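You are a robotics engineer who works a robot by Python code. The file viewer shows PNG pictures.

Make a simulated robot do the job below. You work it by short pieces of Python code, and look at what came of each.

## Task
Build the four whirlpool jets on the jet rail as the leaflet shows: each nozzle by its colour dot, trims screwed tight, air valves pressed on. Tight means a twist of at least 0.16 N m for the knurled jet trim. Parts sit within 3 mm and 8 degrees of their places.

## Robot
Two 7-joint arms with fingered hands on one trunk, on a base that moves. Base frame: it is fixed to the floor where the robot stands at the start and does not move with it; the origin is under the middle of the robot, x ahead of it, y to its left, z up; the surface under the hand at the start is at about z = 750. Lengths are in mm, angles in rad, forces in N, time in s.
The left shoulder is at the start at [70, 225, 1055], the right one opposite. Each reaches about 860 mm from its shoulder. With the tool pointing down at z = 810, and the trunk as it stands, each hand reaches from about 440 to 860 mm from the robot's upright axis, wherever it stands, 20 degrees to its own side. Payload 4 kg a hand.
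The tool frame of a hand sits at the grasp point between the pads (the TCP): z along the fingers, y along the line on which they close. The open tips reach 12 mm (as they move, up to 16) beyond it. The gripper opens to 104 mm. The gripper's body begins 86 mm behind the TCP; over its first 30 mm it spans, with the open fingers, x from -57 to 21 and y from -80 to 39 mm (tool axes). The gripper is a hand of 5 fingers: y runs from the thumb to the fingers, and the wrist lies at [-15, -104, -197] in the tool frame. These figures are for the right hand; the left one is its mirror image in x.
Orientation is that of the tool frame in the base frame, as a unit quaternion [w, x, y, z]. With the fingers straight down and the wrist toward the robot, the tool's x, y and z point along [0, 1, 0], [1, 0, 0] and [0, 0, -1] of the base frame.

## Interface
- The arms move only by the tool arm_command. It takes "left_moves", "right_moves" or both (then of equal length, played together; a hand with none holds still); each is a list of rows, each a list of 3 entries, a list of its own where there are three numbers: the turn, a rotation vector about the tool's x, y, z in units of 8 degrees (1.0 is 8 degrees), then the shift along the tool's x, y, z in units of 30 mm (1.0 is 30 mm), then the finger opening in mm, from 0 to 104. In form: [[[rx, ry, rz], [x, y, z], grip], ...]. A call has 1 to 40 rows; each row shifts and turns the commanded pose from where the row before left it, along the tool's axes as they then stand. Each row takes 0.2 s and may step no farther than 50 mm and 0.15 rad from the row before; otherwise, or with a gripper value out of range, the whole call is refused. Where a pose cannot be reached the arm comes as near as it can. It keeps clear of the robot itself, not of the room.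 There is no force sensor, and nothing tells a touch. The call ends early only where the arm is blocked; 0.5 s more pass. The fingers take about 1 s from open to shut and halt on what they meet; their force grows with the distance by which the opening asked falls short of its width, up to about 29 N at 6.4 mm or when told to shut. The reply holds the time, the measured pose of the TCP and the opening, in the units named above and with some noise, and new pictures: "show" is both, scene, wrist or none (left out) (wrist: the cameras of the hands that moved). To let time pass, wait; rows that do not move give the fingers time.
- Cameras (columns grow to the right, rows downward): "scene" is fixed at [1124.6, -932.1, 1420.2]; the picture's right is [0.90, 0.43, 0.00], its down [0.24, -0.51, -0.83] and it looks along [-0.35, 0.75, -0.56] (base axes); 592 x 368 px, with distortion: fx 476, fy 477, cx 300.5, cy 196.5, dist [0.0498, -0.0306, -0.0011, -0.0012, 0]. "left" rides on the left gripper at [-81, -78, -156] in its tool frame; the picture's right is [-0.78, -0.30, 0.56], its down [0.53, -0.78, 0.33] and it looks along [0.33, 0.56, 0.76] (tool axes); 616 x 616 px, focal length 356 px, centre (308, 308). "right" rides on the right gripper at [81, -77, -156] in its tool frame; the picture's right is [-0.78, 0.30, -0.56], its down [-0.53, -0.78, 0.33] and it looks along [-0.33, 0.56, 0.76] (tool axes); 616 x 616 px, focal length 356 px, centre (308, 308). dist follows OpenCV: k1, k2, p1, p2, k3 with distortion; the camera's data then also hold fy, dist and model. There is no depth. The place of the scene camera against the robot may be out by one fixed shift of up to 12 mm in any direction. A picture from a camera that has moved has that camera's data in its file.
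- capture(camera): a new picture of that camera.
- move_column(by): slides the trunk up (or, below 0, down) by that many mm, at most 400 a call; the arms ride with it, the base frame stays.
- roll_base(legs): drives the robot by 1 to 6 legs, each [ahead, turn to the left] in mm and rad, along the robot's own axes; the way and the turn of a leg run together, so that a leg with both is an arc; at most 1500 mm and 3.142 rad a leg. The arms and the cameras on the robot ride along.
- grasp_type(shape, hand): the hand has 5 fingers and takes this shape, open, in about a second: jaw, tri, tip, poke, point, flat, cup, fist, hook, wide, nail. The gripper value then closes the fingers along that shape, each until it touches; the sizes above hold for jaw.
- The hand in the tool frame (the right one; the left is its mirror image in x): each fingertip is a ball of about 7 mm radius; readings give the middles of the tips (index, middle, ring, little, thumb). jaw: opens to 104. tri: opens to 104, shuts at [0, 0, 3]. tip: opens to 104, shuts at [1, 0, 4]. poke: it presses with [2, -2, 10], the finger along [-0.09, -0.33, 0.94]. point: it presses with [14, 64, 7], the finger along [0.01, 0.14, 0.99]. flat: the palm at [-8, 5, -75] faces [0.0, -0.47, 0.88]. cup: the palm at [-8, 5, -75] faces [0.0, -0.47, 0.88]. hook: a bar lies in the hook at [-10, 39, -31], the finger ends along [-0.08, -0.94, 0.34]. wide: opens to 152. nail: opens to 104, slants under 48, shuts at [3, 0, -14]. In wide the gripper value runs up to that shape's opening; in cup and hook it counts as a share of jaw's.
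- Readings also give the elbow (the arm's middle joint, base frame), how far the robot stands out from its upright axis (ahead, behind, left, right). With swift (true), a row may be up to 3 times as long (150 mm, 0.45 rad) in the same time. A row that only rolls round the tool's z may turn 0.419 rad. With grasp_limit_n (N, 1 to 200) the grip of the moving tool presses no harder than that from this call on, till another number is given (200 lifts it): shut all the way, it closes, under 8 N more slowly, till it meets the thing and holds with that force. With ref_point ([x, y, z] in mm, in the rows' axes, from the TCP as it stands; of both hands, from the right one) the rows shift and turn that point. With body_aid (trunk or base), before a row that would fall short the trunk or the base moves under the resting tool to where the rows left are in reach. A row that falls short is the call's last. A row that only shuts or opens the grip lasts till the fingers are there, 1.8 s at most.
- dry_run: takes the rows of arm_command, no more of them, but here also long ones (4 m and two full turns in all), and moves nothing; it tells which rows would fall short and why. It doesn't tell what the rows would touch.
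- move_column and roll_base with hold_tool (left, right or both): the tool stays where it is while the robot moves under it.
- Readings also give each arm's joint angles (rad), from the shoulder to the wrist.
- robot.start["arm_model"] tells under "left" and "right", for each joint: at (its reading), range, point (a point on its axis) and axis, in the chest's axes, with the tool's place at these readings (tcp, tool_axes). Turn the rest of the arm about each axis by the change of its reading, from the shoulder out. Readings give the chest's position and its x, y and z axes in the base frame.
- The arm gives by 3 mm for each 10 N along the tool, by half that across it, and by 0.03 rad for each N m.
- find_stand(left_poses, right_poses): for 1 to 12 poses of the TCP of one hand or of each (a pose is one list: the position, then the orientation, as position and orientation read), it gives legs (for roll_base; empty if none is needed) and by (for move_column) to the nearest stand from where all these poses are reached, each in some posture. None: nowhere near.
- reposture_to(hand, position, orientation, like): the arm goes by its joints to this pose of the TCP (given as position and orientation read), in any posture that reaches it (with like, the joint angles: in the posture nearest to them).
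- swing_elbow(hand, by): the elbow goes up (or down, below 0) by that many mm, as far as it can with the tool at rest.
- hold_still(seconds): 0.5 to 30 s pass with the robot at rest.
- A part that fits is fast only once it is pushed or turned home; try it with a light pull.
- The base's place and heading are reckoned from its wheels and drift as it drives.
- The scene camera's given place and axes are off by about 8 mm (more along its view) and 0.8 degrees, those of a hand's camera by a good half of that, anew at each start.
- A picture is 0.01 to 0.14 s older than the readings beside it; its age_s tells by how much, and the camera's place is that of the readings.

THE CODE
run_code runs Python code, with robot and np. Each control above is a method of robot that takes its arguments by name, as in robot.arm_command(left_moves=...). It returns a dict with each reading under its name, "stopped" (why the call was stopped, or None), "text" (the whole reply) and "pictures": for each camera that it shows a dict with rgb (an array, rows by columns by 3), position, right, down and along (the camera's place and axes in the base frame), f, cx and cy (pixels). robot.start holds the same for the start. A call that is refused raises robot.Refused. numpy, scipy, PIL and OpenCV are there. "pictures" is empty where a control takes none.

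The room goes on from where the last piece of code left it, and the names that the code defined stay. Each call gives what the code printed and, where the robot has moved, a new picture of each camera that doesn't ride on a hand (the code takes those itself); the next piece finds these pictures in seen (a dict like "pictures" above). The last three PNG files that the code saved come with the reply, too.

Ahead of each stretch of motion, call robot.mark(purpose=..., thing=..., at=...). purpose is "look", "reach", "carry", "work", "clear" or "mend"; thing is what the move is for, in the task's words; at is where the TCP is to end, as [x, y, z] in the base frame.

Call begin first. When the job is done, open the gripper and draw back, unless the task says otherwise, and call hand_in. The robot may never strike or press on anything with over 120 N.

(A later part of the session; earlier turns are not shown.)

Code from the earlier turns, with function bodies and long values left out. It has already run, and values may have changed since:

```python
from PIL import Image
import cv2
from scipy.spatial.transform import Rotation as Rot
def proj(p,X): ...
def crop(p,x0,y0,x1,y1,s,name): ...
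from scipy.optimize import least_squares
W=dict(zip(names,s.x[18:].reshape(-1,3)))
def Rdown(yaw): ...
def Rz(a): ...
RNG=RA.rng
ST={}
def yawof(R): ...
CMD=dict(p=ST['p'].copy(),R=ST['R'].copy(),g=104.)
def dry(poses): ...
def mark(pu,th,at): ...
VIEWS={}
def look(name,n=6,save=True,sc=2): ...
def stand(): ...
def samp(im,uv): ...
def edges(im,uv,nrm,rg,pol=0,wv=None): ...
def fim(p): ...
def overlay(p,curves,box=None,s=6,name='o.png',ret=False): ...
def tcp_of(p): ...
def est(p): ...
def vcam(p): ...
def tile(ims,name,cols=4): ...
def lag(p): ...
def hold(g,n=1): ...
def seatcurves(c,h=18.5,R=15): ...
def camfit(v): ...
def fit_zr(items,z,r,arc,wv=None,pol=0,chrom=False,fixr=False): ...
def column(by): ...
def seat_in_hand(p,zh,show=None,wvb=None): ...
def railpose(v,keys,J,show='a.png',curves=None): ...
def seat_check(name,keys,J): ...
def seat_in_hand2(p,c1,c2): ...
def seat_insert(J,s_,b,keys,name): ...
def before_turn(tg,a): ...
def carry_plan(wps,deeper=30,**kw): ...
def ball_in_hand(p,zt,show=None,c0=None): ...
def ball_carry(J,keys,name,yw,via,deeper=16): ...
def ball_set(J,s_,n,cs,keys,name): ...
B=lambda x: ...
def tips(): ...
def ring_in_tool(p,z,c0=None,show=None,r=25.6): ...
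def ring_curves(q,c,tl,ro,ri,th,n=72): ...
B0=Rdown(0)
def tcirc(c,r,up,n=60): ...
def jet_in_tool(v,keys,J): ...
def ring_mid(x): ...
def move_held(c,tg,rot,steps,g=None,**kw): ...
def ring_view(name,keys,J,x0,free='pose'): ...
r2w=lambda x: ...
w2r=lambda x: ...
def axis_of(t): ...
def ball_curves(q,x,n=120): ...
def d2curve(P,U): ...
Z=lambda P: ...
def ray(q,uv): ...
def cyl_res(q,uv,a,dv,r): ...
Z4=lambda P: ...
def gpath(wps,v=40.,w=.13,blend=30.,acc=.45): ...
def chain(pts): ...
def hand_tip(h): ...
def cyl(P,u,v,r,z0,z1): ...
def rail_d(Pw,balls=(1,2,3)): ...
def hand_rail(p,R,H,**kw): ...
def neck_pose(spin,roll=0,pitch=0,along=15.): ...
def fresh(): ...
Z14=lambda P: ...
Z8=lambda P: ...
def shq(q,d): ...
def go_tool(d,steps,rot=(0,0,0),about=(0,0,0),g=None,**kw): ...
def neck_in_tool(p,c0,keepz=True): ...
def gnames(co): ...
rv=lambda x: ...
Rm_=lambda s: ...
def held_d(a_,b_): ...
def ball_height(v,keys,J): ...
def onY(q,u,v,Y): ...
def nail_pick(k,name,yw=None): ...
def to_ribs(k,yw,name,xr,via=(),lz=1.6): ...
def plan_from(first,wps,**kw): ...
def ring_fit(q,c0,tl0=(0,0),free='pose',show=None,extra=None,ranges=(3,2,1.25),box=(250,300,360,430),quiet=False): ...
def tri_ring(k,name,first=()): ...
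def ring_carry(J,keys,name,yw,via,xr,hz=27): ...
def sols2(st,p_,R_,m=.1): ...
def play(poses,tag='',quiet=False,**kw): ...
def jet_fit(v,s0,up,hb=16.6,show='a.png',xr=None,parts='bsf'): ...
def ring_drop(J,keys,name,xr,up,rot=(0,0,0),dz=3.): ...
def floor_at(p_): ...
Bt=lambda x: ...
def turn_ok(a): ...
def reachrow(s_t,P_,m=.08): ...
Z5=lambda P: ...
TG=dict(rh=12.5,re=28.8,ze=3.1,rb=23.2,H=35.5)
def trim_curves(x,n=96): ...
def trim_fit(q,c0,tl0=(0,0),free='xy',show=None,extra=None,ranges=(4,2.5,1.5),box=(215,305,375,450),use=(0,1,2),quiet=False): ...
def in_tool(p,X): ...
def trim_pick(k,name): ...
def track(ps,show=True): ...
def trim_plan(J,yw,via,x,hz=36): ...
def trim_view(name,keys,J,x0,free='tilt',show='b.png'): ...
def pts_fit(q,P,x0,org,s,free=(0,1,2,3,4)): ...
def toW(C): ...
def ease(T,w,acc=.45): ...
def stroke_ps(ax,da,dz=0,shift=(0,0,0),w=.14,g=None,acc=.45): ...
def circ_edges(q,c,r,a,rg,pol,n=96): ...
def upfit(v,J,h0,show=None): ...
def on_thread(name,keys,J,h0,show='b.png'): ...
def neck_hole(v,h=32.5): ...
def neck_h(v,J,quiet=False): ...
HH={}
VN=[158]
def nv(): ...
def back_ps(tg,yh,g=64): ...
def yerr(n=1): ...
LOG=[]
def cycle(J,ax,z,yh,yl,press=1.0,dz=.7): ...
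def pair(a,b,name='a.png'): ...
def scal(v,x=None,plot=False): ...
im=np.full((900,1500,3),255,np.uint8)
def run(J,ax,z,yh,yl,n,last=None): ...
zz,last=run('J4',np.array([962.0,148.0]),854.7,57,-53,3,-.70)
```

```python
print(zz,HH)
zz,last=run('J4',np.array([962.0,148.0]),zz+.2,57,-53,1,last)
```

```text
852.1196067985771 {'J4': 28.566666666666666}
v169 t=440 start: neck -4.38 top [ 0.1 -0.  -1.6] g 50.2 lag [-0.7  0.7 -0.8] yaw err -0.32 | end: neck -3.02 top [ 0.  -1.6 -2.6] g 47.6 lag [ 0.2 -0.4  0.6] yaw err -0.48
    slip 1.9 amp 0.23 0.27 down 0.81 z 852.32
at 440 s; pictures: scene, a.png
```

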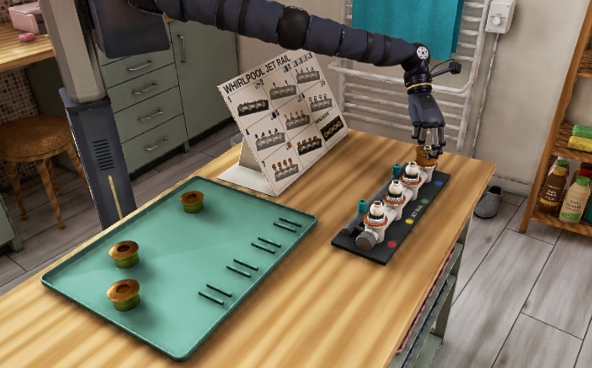

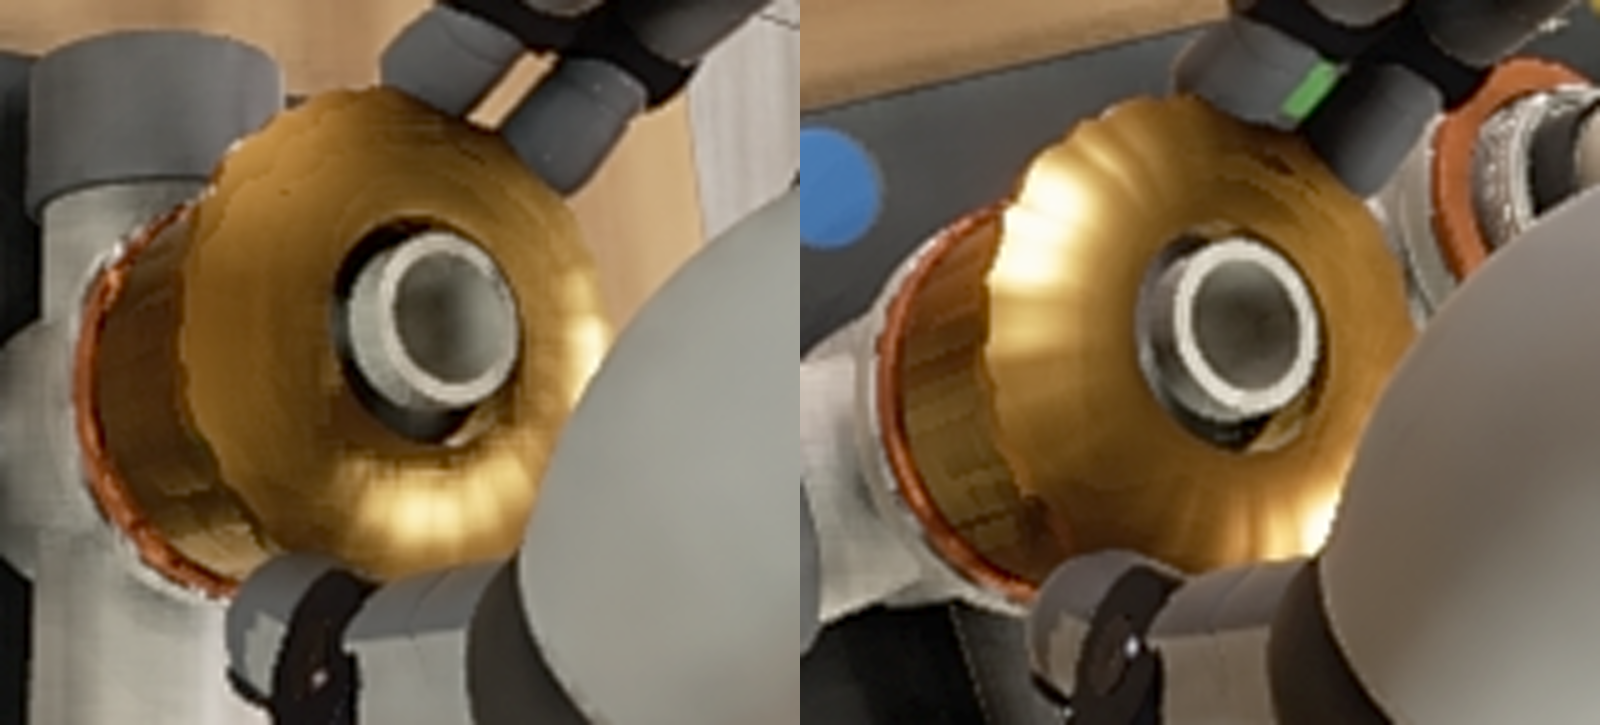

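```python
zz,last=run('J4',np.array([962.0,148.0]),zz+.2,57,-53,2,last)
```

```text
v171 t=447 start: neck -5.10 top [-1.3 -0.3 -0.8] g 53.5 lag [-0.6  1.4 -1.1] yaw err -0.22 | end: neck -3.52 top [-0.3 -1.8 -3. ] g 47.1 lag [-0.4 -0.9  0.1] yaw err -0.51
    slip 3.7 amp 0.18 0.24 down 0.51 z 851.85
v173 t=456 start: neck -5.84 top [ 0.8 -0.  -2.5] g 49.2 lag [-0.9 -0.3 -0.3] yaw err -0.63 | end: neck -4.94 top [ 1.9 -3.3 -6.4] g 47.8 lag [-0.1  2.2  0.7] yaw err 0.04
    slip -6.3 amp 0.17 0.23 down 1.41 z 851.49
changed
at 456 s; pictures: scene, a.png
```

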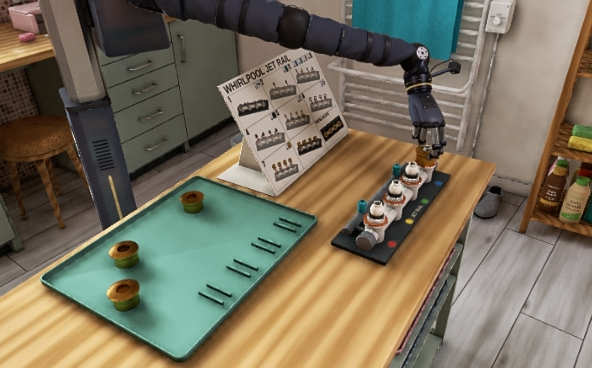

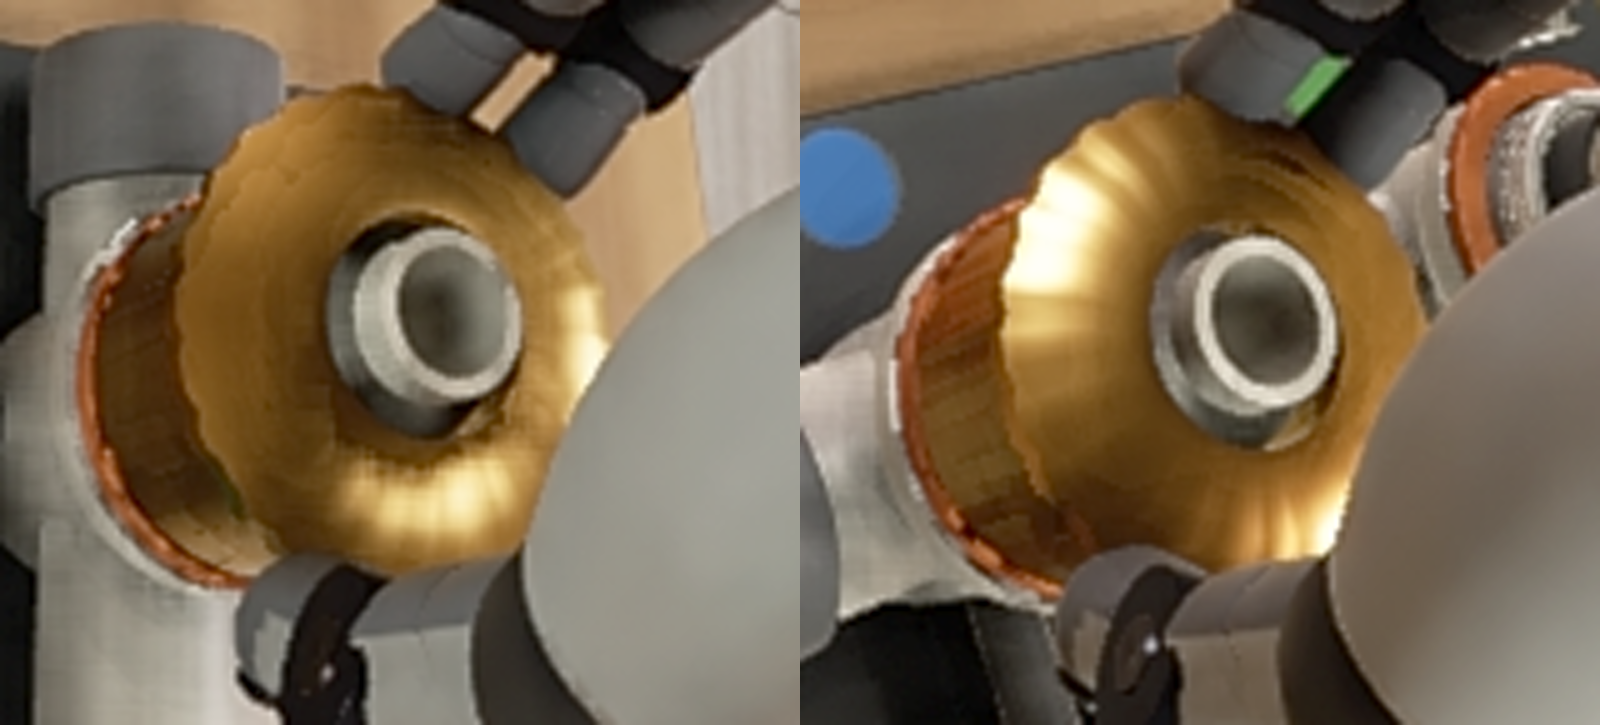

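```python
def cerr(v):
    p=VIEWS[v];a,Ra=tcp_of(p);return np.degrees(Rot.from_matrix(Ra@p['cR'].T).as_rotvec()).round(2),(a-p['cp']).round(1),np.degrees(Rot.from_matrix(p['tR']@p['cR'].T).as_rotvec()).round(2)
for J,a,b,ha,hb in LOG: print(a,*cerr(a),' | ',b,*cerr(b))
for i in range(2):
    v=nv();look(v,n=20,save=False);print(v,*cerr(v))
print(tips()[[0,1,4]]);x=upfit(v,'J4',26.5,'b.png');print(x,scal(v,x));neck_h(v,'J4')
```

```text
v159 [0.1  0.12 0.23] [-1.2  0.5 -1.2] [0.07 0.22 0.23]  |  v160 [-0.08 -0.15 -0.43] [-0.5  1.1 -0.4] [-0.14 -0.29 -0.38]
v161 [-0.36  0.02 -0.25] [-0.6 -2.6 -0.9] [-0.22  0.07 -0.24]  |  v162 [-0.15 -0.33 -0.18] [-0.6  0.2 -0.5] [-0.33 -0.47 -0.17]
v163 [-0.05 -0.13 -0.41] [-0.5 -0.6 -1.4] [-0.07 -0.22 -0.46]  |  v164 [-0.16 -0.08 -0.3 ] [-0.8  0.8 -1.2] [-0.22 -0.07 -0.38]
v165 [-0.27 -0.07 -0.33] [ 0.5 -0.3 -1. ] [-0.14 -0.08 -0.35]  |  v166 [-0.42 -0.37 -0.29] [-1.9 -0.1  1.4] [-0.47 -0.4  -0.42]
v167 [-0.05 -0.09 -0.4 ] [ 0.8 -1.4 -1.1] [-0.14 -0.08 -0.35]  |  v168 [-0.31  0.04 -0.42] [-1.1 -0.5  0.3] [-0.36 -0.   -0.38]
v169 [ 0.04  0.11 -0.28] [-0.9  0.5 -0.4] [ 0.08 -0.14 -0.35]  |  v170 [-0.2  -0.23 -0.58] [-0.   0.   1.1] [-0.29 -0.22 -0.38]
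v171 [-0.13  0.24 -0.2 ] [-0.6 -0.  -1.1] [-0.19  0.18 -0.24]  |  v172 [-0.26 -0.36 -0.49] [-0.2 -0.6 -0.2] [-0.36 -0.36 -0.53]
v173 [-0.35 -0.   -0.65] [-0.4 -0.   0.4] [-0.36 -0.01 -0.61]  |  v174 [-0.2  -0.48 -0.02] [-0.4  2.6  1.5] [-0.29 -0.58  0.09]
v175 [-0.2  -0.48 -0.02] [-0.4  2.6  1.5] [-0.29 -0.58  0.09]
v176 [-0.2  -0.48 -0.02] [-0.4  2.6  1.5] [-0.29 -0.58  0.09]
[[ 29.6   8.4  -3.8]
 [ 31.9  -9.5  -4.1]
 [-34.1  -2.2  -3.3]]
trim top [ 2.46 -3.68 -7.8 ] tilt deg [-0.3  0.5] n [40, 36, 0] e 0.40
v176 top [-1.88 -1.55 21.83]
[ 2.46 -3.68 -7.8  -0.    0.01] (np.float64(-0.43344837444852646), np.float64(0.20320171692584818))
v176 yaw -53 trim top over neck top -6.97 miss [-0.2  -0.21] r [9.31 7.22] by size 24.59
at 456 s; pictures: b.png
```

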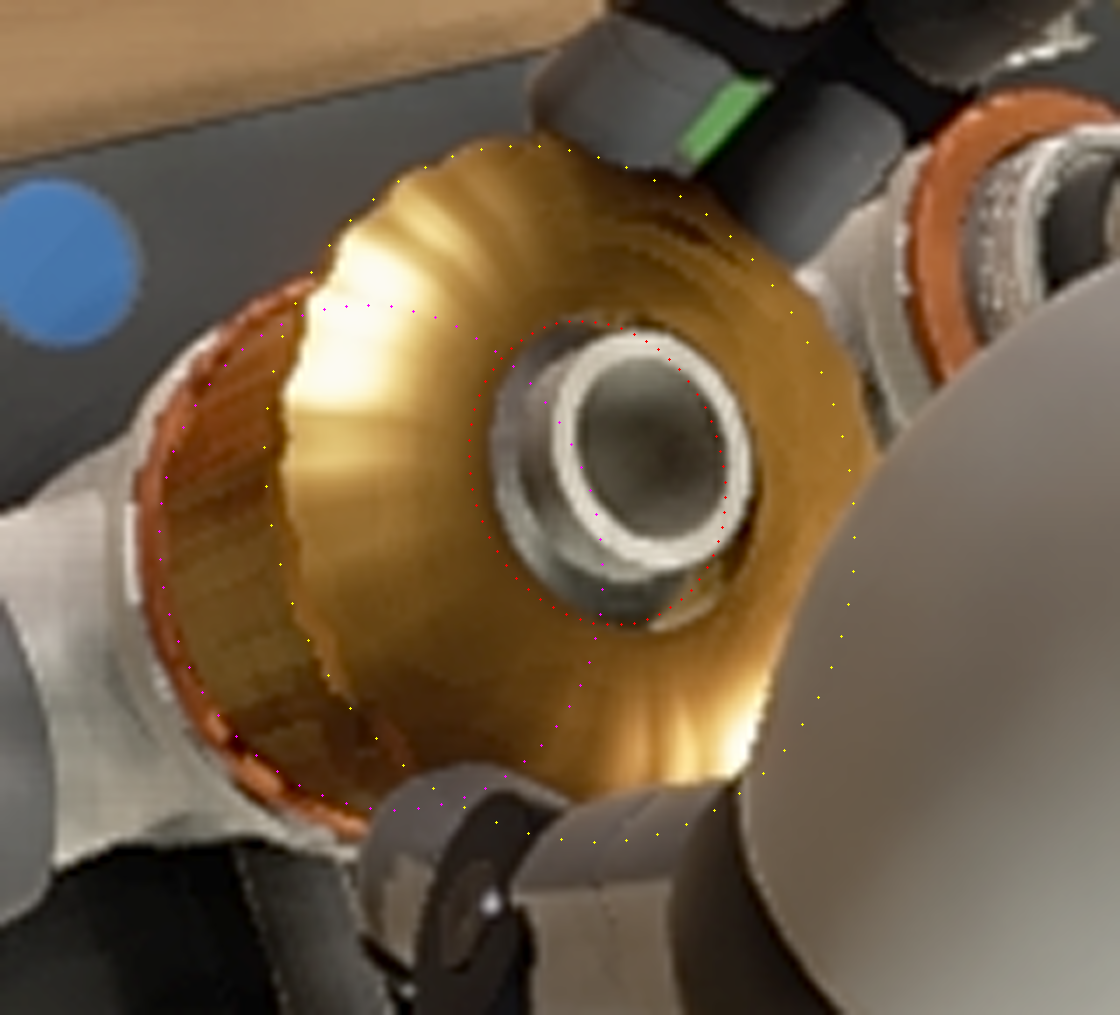

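```python
def top_fit(v,c0,free='xyz',show=None,ranges=(6,4,2.5,1.5,1.5)):
    """upright trim from its colour edges: knurled outline and near half of the hole"""
    p=VIEWS[v];q=vcam(p);im=fim(q);t_,R_=est(p);u_=(R_@B0.T).T@[0,0,1.];x=np.r_[c0,-u_[1],u_[0]].astype(float);idx=[0,1,2] if free=='xyz' else [0,1]
    br=lambda z:(z[...,0]-z[...,2])/(z.sum(-1)+8.)
    cur=lambda x:[proj(q,C) for C in trim_curves(x)[:2]]
    for rg in ranges:
        N=[];E=[];Wt=[]
        for k,u in enumerate(cur(x)):
            t=np.roll(u,-1,0)-np.roll(u,1,0);nr=np.c_[t[:,1],-t[:,0]];nr/=np.linalg.norm(nr,axis=1)[:,None];nr*=np.sign(((u-u.mean(0))*nr).sum(1))[:,None]
            d,g=edges(im,u,nr,rg,wv=[1,0,-1]) if k==0 else edges(im,u,nr,rg)
            e=u+d[:,None]*nr;a=samp(im,e-2*nr);b=samp(im,e+2*nr)
            ok=((nr[:,0]-.6*nr[:,1]<.3)&(br(b)>.15)) if k==0 else (br(a)>.1)
            ok&=(np.abs(d)<rg-.1)&(g>.25*np.percentile(g,70));N.append(nr);E.append(e);Wt.append(ok*(.7 if k else 1.))
        N,E,Wt=np.vstack(N),np.vstack(E),np.concatenate(Wt)
        def f(y):
            z=x.copy();z[idx]=y;return ((np.vstack(cur(z))-E)*N).sum(1)*Wt
        s=least_squares(f,x[idx],loss='cauchy',f_scale=.5);x[idx]=s.x
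    if show:
        g=dict(q);g['rgb']=np.clip(255*(q['rgb']/255.)**.7,0,255).astype(np.uint8);overlay(g,trim_curves(x,60),box=[215,305,375,450],s=7,name=show)
    return x
def state(v,J,c0=(0,-1,-1.5),show=None):
    x=top_fit(v,c0,show=show);p=VIEWS[v];t_,R_=est(p);ph,am=scal(v,x);yw=np.degrees(yawof(R_));ye=np.degrees(Rot.from_matrix(R_@p['cR'].T).as_rotvec()[2])
    print(v,'top',x[:3].round(1),'height %.1f'%(t_+R_@B0.T@x[:3]-W[J])[2],'phase in hand %.1f (%.2f)'%(ph,am),'in room %.1f'%((ph+yw)%15),'yaw %.1f err %.2f'%(yw,ye),'lag',lag(p).round(1));return x,ph,yw,ye
for v in ['v157','v158','v165','v166','v171','v172','v173','v174']: state(v,'J4',show='b.png')
ps=back_ps(np.r_[962.0,147.8,850.0],np.radians(10));assert dry(ps).startswith('every')
mark('work','knurled jet trim',ps[-1][0]);play(ps+[(ps[-1][0],ps[-1][1],0)],grasp_limit_n=15)
v=nv();look(v,save=False);state(v,'J4',show='a.png');print(tips()[[0,1,4]].ravel())
```

```text
v157 top [-0.6 -1.  -1.7] height 32.4 phase in hand 5.2 (0.19) in room 15.0 yaw 54.7 err -0.26 lag [-0.8  1.4 -1.8]
v158 top [-0.4 -1.  -1.5] height 31.5 phase in hand 5.3 (0.26) in room 0.4 yaw -50.0 err 0.01 lag [-0.8 -1.3 -0.6]
v165 top [ 0.9 -0.2 -2.5] height 29.3 phase in hand -7.0 (0.17) in room 4.7 yaw 56.7 err -0.34 lag [ 0.2  0.1 -1. ]
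v166 top [ 0.7 -1.3 -2.9] height 29.2 phase in hand -3.7 (0.14) in room 2.9 yaw -53.4 err -0.35 lag [-0.6 -0.4  1. ]
v171 top [-0.7 -0.8 -2. ] height 27.8 phase in hand -4.5 (0.21) in room 7.3 yaw 56.8 err -0.22 lag [-0.6  1.4 -1.1]
v172 top [-0.4 -1.3 -3.1] height 26.3 phase in hand -1.6 (0.25) in room 4.9 yaw -53.5 err -0.51 lag [-0.4 -0.9  0.1]
v173 top [ 1.8 -1.  -5.3] height 24.9 phase in hand -7.1 (0.19) in room 4.3 yaw 56.4 err -0.63 lag [-0.9 -0.3 -0.3]
v174 top [ 1.3 -3.1 -3.2] height 26.5 phase in hand 2.0 (0.24) in room 9.0 yaw -53.0 err 0.04 lag [-0.1  2.2  0.7]
 t=459.9 p [961.5 150.2 849.5] err [-0.5  2.4 -0.5] [-0.2 -0.  -0.5] yaw 9 g 48.6 elbow [ 647.  -77. 1158.] q [ 1.19  1.16 -1.57  1.02  1.06 -0.74  0.98] clr 114 cz 1214 
v177 top [ 0.7 -2.7 -2.4] height 26.1 phase in hand -1.0 (0.21) in room 8.4 yaw 9.4 err -0.58 lag [-0.4  1.3 -0.6]
[ 29.6   8.4  -3.8  31.4  -8.   -2.6 -34.2   0.7  -3.3]
at 460 s; pictures: scene, b.png, a.png
```

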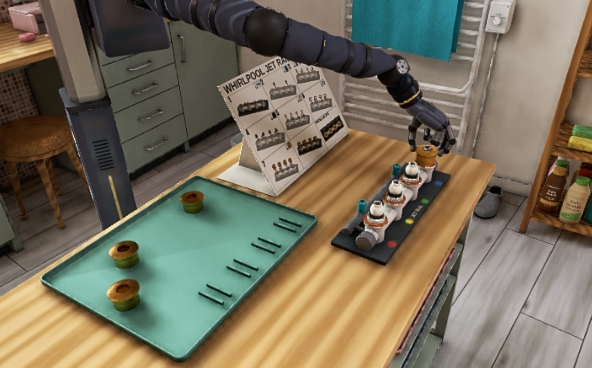

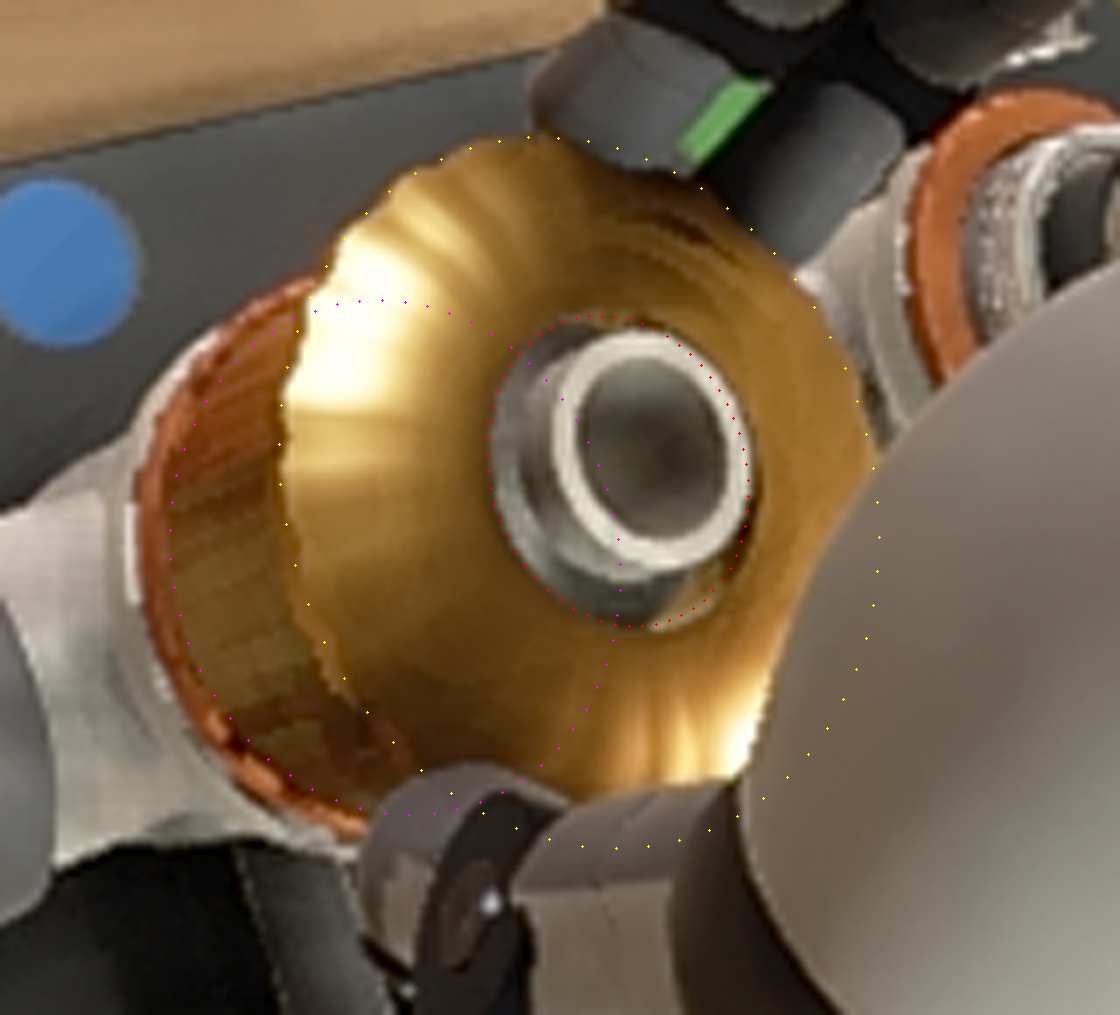

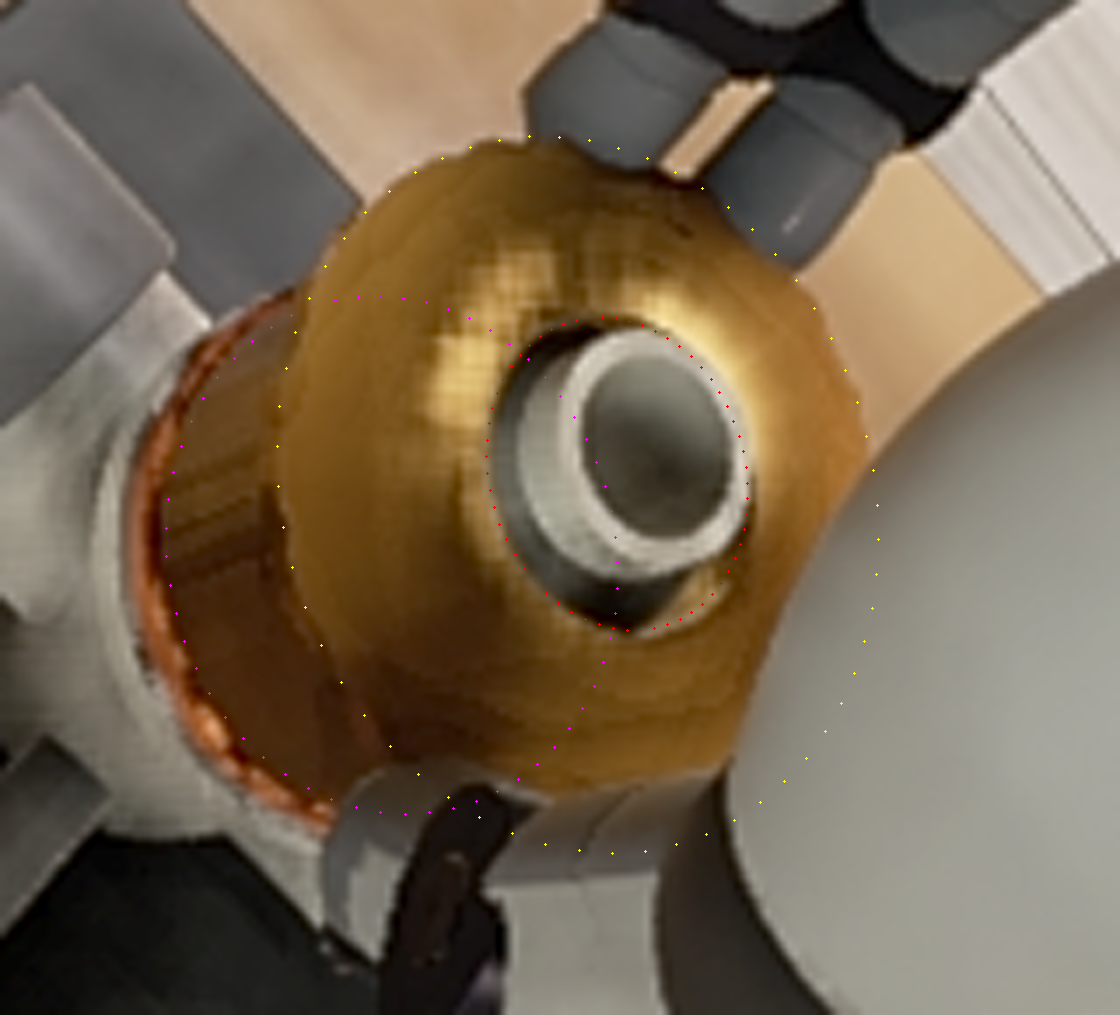

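```python
ps=stroke_ps(np.array([962.0,147.4]),np.radians(-22),0,(0,-.5,-1.),w=.07,acc=.5);print(len(ps));assert dry(ps).startswith('every')
mark('work','knurled jet trim',ps[-1][0]);play(ps)
v=nv();look(v,save=False);state(v,'J4',show='a.png');print(tips()[[0,1,4]].ravel(),cerr(v))
```

```text
7
 t=461.7 p [962.3 151.3 848.7] err [ 0.3  4.  -0.3] [-0.1 -0.2  0.4] yaw -12 g 47.2 elbow [ 649.  -50. 1156.] q [ 1.24  1.08 -1.62  0.98  0.94 -0.97  1.39] clr 112 cz 1213 
v178 top [ 1.1 -4.1 -3.1] height 25.0 phase in hand 3.9 (0.17) in room 7.2 yaw -11.6 err 0.39 lag [ 0.2  3.7 -0. ]
[ 29.    8.7  -4.3  29.9  -8.9  -4.1 -33.9  -2.6  -2.9] (array([-0.17, -0.13,  0.38]), array([0.1, 3.4, 0.2]), array([-0.11, -0.23,  0.39]))
at 462 s; pictures: scene, a.png
```

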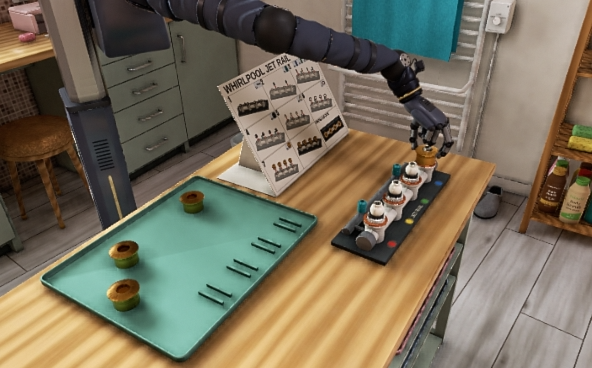

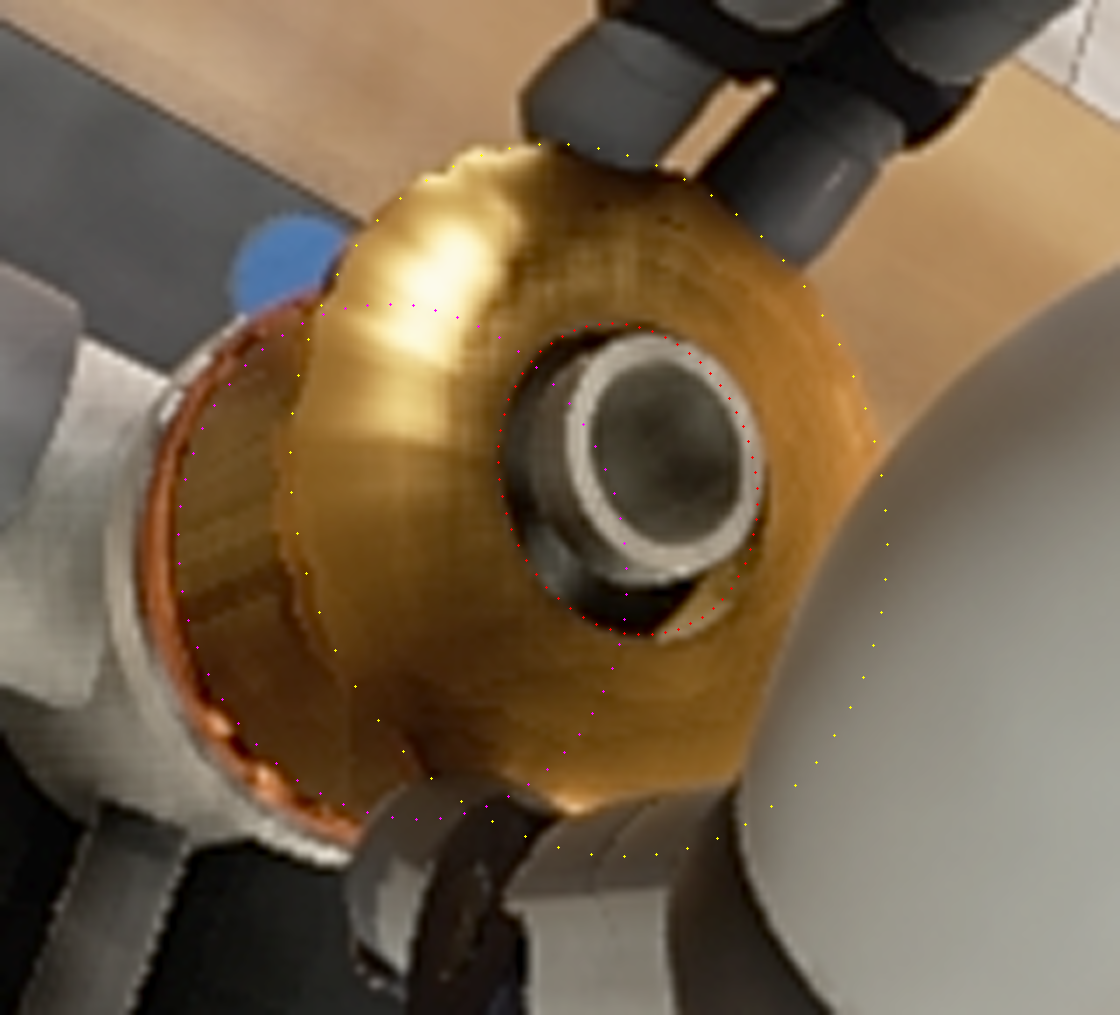

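```python
t=CMD['p'].copy();y0=yawof(CMD['R']);s=W['t3']
for y_ in (-.25,-.5,0.):
    w1=[(t+[0,0,48],y0,68),([830,-150,890],-.25,70),(s+[10,12,62],y_,70),(s+[0,0,26],y_,70)]
    ps=plan_from(hold(66),w1,blend=30);ext=ps+[(s-[0,0,1],Rdown(y_),70)];print(y_,len(ps),dry(ext)[:120]);track(ext)
```

```text
-0.25 23 right hand would fall short: row 20, 21, 22 (row 20: joint 2, 7 at its end (1 is at the shoulder); short by 21.0 mm and 
-1.0/113/0.94 -1.0/118/0.93 -1.1/128/0.90 -1.1/133/0.91 -1.1/139/0.94 -1.0/148/0.98 -1.0/160/0.92 -0.9/172/0.82 -0.8/182/0.72 -0.7/191/0.63 -0.7/195/0.55 -0.6/189/0.47 -0.5/184/0.38 -0.4/175/0.31 -0.4/173/0.22 -0.3/179/0.14 -0.2/192/0.07 -0.1/209/0.02 0.2/209/0.15 0.4/209/0.05 0.3/209/0.02 1.4/140/0.13 1.4/132/0.13 1.3/126/0.18 [-0.31  1.32 -2.39  1.3   2.34  1.34  1.09]
-0.5 23 right hand would fall short: row 21, 22 (row 21: joint 2, 7 at its end (1 is at the shoulder); short by 11.0 mm and 0.0 
-1.0/113/0.94 -1.0/118/0.93 -1.1/128/0.90 -1.1/133/0.91 -1.1/139/0.94 -1.0/148/0.98 -1.0/160/0.92 -0.9/172/0.82 -0.8/182/0.72 -0.7/191/0.63 -0.7/194/0.55 -0.6/188/0.47 -0.6/186/0.39 -0.5/179/0.31 -0.5/177/0.24 -0.4/181/0.16 -0.4/192/0.09 -0.3/209/0.03 -0.2/209/0.00 -0.1/209/0.01 0.3/209/0.01 0.2/209/0.00 1.2/139/0.02 1.2/126/0.01 [-0.09  1.38 -2.55  1.41  2.41  1.2   1.2 ]
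0.0 23 right hand would fall short: row 22, 23, 24 (row 22: joint 2, 3 at its end (1 is at the shoulder); short by 8.0 mm and 0
-1.0/113/0.94 -1.0/118/0.93 -1.1/128/0.90 -1.1/133/0.91 -1.1/139/0.94 -1.0/148/0.98 -1.0/160/0.92 -0.9/172/0.82 -0.8/182/0.72 -0.7/191/0.63 -0.6/195/0.55 -0.6/191/0.46 -0.5/181/0.38 -0.4/172/0.30 -0.3/171/0.22 -0.2/179/0.14 -0.1/195/0.10 0.0/209/0.05 0.2/209/0.02 0.3/209/0.02 0.4/209/0.01 1.6/130/0.07 1.5/124/0.07 1.5/119/0.11 [-0.37  1.23 -2.45  1.16  2.35  1.5   1.01]
at 462 s; pictures: scene
```

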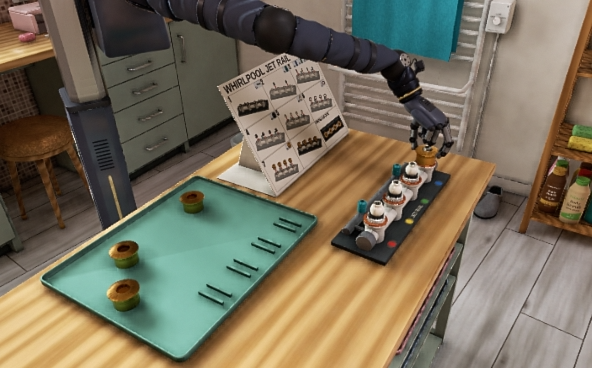

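```python
print(stand(),RNG.round(2))
```

```text
(100.7, 51.1, np.float64(0.9588005478258236), 1213.4) [[-1.15  2.97]
 [-0.4   2.57]
 [-2.57  2.57]
 [ 0.03  2.51]
 [-2.86  2.86]
 [-2.01  2.01]
 [-3.    3.  ]]
at 462 s; pictures: none, as the robot has not moved
```

```python
YS=np.arange(-140,101,20)
print(' '*16+''.join('%4d'%y for y in YS))
for h_ in (.96,.8,.65,.5):
    for k,dz in (('J3',30),('J2',30),('J1',30),('t3',0),('t2',0),('t1',0)):
        print('%.2f %s      '%(h_,k).ljust(16) if False else ('%.2f %s'%(h_,k)).ljust(16)+reachrow((100.7,51.1,h_,1214),W[k]+[0,0,dz]))
    print()
```

```text
-140-120-100 -80 -60 -40 -20   0  20  40  60  80 100
0.96 J3            0   0   0 108  60  56  56  56  60  64  72   0   0
0.96 J2            0   0   0  68  52  60  84  84  84  88  76   0   0
0.96 J1            0   0  92  60  76  92 100 116 140 112  88   0   0
0.96 t3           56  56  52  48  40  52  56  64  96 108   0   0   0
0.96 t2           56  64  56  36  28  28  36  48  56  32  16  12  32
0.96 t1            0   0   0   0   0   0   4   4   0  20  24  36  52

0.80 J3            0   0   0   0  76  56  56  56  64  64  80   0   0
0.80 J2            0   0   0  80  60  56  64  64  68  72  80   0   0
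0.80 J1            0   0 112  68  60  64  84  84  92  80 104   0   0
0.80 t3          128 120 104 104  84  68  60  52  60  84 140   0   0
0.80 t2           56  96 104  56  48  44  40  44  32  24  16  16  20
0.80 t1            0   0   0   0   0   0   8  24  28  36  48  72  76

0.65 J3            0   0   0   0   0  64  60  60  68  72   0   0   0
0.65 J2            0   0   0   0  64  64  64  68  72  80 108   0   0
0.65 J1            0   0   0  76  64  72  72  76  80  84 104   0   0
0.65 t3          124 140 112 120 116 120 120 104  84  60  88  88  64
0.65 t2           52  88 112 100  76  52  60  60  36  24  28  32  64
0.65 t1            0   0   0   0   0   0  20  28  36  52  84  88  88

0.50 J3            0   0   0   0   0   0  68  68  76 112   0   0   0
0.50 J2            0   0   0   0   0  64  64  68  76  84   0   0   0
0.50 J1            0   0   0   0  72  72  72  80  84  96   0   0   0
0.50 t3           88 128 132 132 128 136 144 148 148 136 104  76  52
0.50 t2           40  52  88  88  96 100 104  88  68  52  48  44  72
0.50 t1            0   0   0   0   0   0  24  28  36  52  64  72  60
at 462 s; pictures: none, as the robot has not moved
```

```python
for k in('t3','t2'):
  s=W[k]
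  for y_,yv in ((-.8,-.4),(-1.1,-.5),(-1.4,-.6),(-1.8,-.8),(.35,0),(.6,.2)):
    w1=[(t+[0,0,48],y0,68),([830,-150,890],yv,70),(s+[10,12,62],y_,70),(s+[0,0,26],y_,70)]
    ps=plan_from(hold(66),w1,blend=30);ext=ps+[(s-[0,0,1],Rdown(y_),70)];print(k,y_,len(ps),dry(ext)[:220].split('\n')[0]);track(ext[-12:] if 0 else ext,show=False)
```

```text
t3 -0.8 23 right hand would fall short: row 24 (row 24: joint 2, 3 at its end (1 is at the shoulder); short by 8.0 mm and 0.0 rad; another posture of the arm reaches the last pose; with body_aid the robot looks for a place from whi
t3 -1.1 23 every row is in reach
t3 -1.4 23 every row is in reach
t3 -1.8 23 every row is in reach
t3 0.35 23 right hand would fall short: row 24 (row 24: joint 2, 3 at its end (1 is at the shoulder); short by 18.0 mm and 0.0 rad; another posture of the arm reaches the last pose; with body_aid the robot looks for a place from wh
t3 0.6 23 every row is in reach
t2 -0.8 23 right hand would fall short: row 22, 23, 24 (row 22: joint 2, 3 at its end (1 is at the shoulder); short by 36.0 mm and 0.017 rad; another posture of the arm reaches the last pose; with body_aid the robot looks for a pla
t2 -1.1 23 right hand would fall short: row 22, 23, 24 (row 22: joint 2, 3 at its end (1 is at the shoulder); short by 11.0 mm and 0.0 rad; another posture of the arm reaches the last pose; with body_aid the robot looks for a place
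t2 -1.4 23 right hand would fall short: row 24 (row 24: joint 2, 3 at its end (1 is at the shoulder); short by 23.0 mm and 0.0 rad; another posture of the arm reaches the last pose; with body_aid the robot looks for a place from wh
t2 -1.8 23 every row is in reach
t2 0.35 23 right hand would fall short: row 21, 22, 23, 24 (row 21: joint 2, 3 at its end (1 is at the shoulder); short by 36.0 mm and 0.035 rad; another posture of the arm reaches the last pose; with body_aid the robot looks for a
t2 0.6 23 right hand would fall short: row 21, 22, 23, 24 (row 21: joint 2, 3 at its end (1 is at the shoulder); short by 27.0 mm and 0.017 rad; another posture of the arm reaches the last pose; with body_aid the robot looks for a
at 462 s; pictures: scene
```

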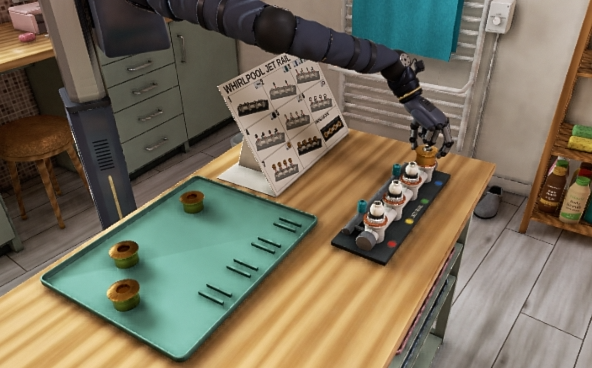

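```python
s=W['t3'];y_=-1.4
w1=[(t+[0,0,48],y0,68),([830,-150,890],-.6,70),(s+[10,12,62],y_,70),(s+[0,0,26],y_,70)]
ps=plan_from(hold(66),w1,blend=30);ext=ps+[(s+[0,0,0],Rdown(y_),70)];assert dry(ext).startswith('every');track(ext)
mark('reach','knurled jet trim',s+[0,0,26]);play(ps)
v=nv();p=look(v,save=False);x=trim_fit(vcam(p),in_tool(p,s),ranges=(6,4,2.5,1.5),show='b.png',box=(180,310,340,460));print(in_tool(p,s),lag(p))
```

```text
-1.0/113/0.94 -1.0/118/0.93 -1.1/128/0.90 -1.1/132/0.90 -1.1/137/0.88 -1.1/144/0.87 -1.1/156/0.89 -1.1/169/0.86 -1.0/181/0.77 -0.9/189/0.69 -0.9/192/0.62 -0.8/181/0.56 -0.8/174/0.51 -0.8/171/0.46 -0.8/173/0.42 -0.7/180/0.38 -0.7/192/0.35 -0.6/208/0.31 -0.6/209/0.29 -0.6/209/0.27 -0.5/209/0.20 -0.5/209/0.09 -0.5/208/0.02 -0.6/207/0.00 [ 1.27  2.37 -2.56  1.57  0.67 -0.57  2.4 ]
 t=467.6 p [ 540.6 -495.1  813.9] err [-7.9  4.6 -0.9] [ 0.1 -0.1 -0.4] yaw -81 g 67.7 elbow [ 386. -336. 1291.] q [ 1.17  2.4  -2.5   1.65  0.69 -0.56  2.42] clr 210 cz 1214 
trim top [  7.1    6.15 -25.4 ] tilt deg [0. 0.] n [56, 91, 35] e 0.22
[  6.85   6.05 -25.4 ] [-7.11  5.71 -0.6 ]
at 468 s; pictures: scene, b.png
```

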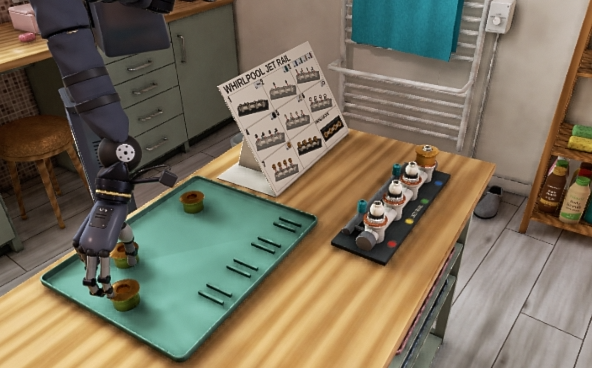

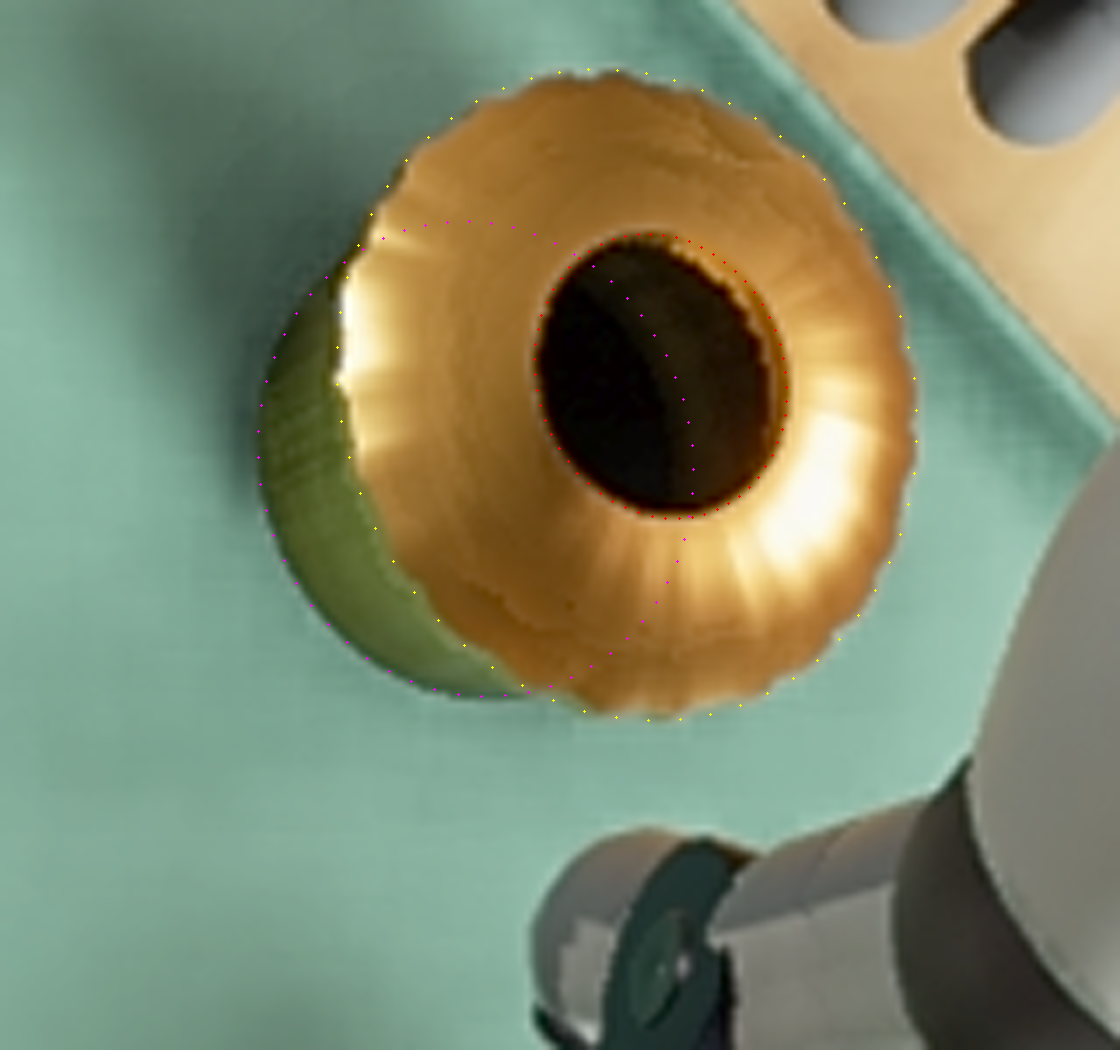

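```python
print(ST['r']['text'][:1500])
r=robot.capture(camera='right');print({k:r[k] for k in r if 'right' in k or k=='time'})
v=nv();p=look(v,save=False);print(cerr(v))
d=x[:3]-[.3,0,-.3];M=CMD['R']@B0.T
for f_ in(0,1):
    ps=[(CMD['p']+M@(d*[sl*f_,sl*f_,sz]),CMD['R'],70) for sz,sl in((.12,.6),(.4,1),(.72,1),(.92,1),(1,1))];print(dry(ps))
```

```text
time: 467.6
left_position: [375.0, 597.0, 1143.2]
left_orientation: [-0.001, 0.302, 0.953, -0.002]
left_grip_width: 103.7
left_shape: jaw
left_fingertips: [[-6.1, 57.6, 3.4], [11.2, 59.3, 4.1], [27.9, 60.0, -0.2], [43.3, 57.3, -19.1], [0.2, -59.3, 2.9]]
left_joint angles: [1.185, 0.168, -0.565, 1.649, 0.456, -2.011, 0.637]
left_elbow: [97.5, 520.7, 1104.7]
right_position: [540.6, -495.1, 813.9]
right_orientation: [-0.001, 0.997, 0.082, 0.001]
right_grip_width: 67.7
right_shape: tri
right_fingertips: [[9.1, 42.2, 3.9], [-8.8, 42.1, 4.5], [-24.6, -7.2, -55.0], [-36.3, -7.8, -61.4], [0.2, -42.1, 3.5]]
right_joint angles: [1.168, 2.396, -2.499, 1.649, 0.686, -0.56, 2.416]
right_elbow: [386.4, -335.8, 1291.4]
right joints allow a turn about the tool's z of: [2.269, -0.524]
trunk travel left (down, up): [-709.0, 231.0]
robot x, y, heading: [101.1, 52.2, 0.96]
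stands out: [680.0, 270.0, 339.0, 730.0]
chest position: [100.4, 51.4, 1214.4]
chest axes: [[0.5744, 0.8185, -0.0005], [-0.8185, 0.5744, 0.0003], [0.0005, 0.0002, 1.0]]
{}
(array([ 0.17, -0.03, -0.46]), array([-6.3,  6.8, -0.3]), array([ 0.12, -0.1 , -0.38]))
every row is in reach
right fingertips at the last pose, as now bent (base frame): [[559.0, -536.0, 786.0], [541.0, -539.0, 786.0], [517.0, -493.0, 845.0], [506.0, -493.0, 852.0], [536.0, -454.0, 787.0]]
every row is in reach
right fingertips at the last pose, as now bent (base frame): [[566.0, -541.0, 786.0], [548.0, -544.0, 786.0], [524.0, -498.0, 845.0], [513.0, -499.0, 852.0], [543.0, -460.0, 787.0]]
at 468 s; pictures: scene
```

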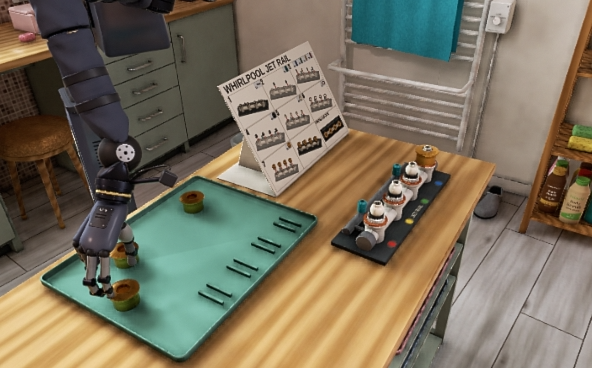

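```python
CMD['p']=CMD['p']+[-5.6,4.,0];CMD['R']=Rz(np.radians(-.42))@CMD['R']
def trim_pick(k,tgt=(.2,0,-.3)):
    p=VIEWS[list(VIEWS)[-1]];x=trim_fit(vcam(p),in_tool(p,W[k]),ranges=(6,4,2.5,1.5))
    d=x[:3]-tgt;assert np.linalg.norm(d[:2])<11
    mark('reach','knurled jet trim',W[k]);go_tool(d,((.1,.55),(.35,.95),(.7,1),(.92,1),(1,1)),quiet=True)
    p=look(nv(),save=False);z=in_tool(p,W[k])[2];x=trim_fit(vcam(p),[tgt[0],tgt[1],z],free='xyz');print('z by reading %.2f'%z,'lag',lag(p))
    if np.linalg.norm(x[:2]-tgt[:2])>2.5 or not -1.5<.5*(z+x[2])<.7: crop(p,220,270,400,490,5,'a.png');raise RuntimeError('off')
    play(hold(0,2),grasp_limit_n=12,quiet=True);print(tips()[[0,1,4]].ravel(),ST['g'])
    p2=look(nv(),save=False);x=trim_fit(vcam(p2),x[:3],free='pose',show='a.png');return x
xt=trim_pick('t3')
```

```text
trim top [  7.1    6.15 -25.4 ] tilt deg [0. 0.] n [56, 91, 35] e 0.22
trim top [-1.1  -0.43 -1.47] tilt deg [0. 0.] n [54, 73, 39] e 0.22
z by reading -1.40 lag [-0.76  0.89  0.49]
[ 32.    8.6  -3.   32.6  -9.2  -4.4 -32.6   0.6  -2.9] 48.9
trim top [ 1.49 -1.64 -2.24] tilt deg [1.  0.1] n [53, 57, 37] e 0.18
at 471 s; pictures: scene, a.png
```

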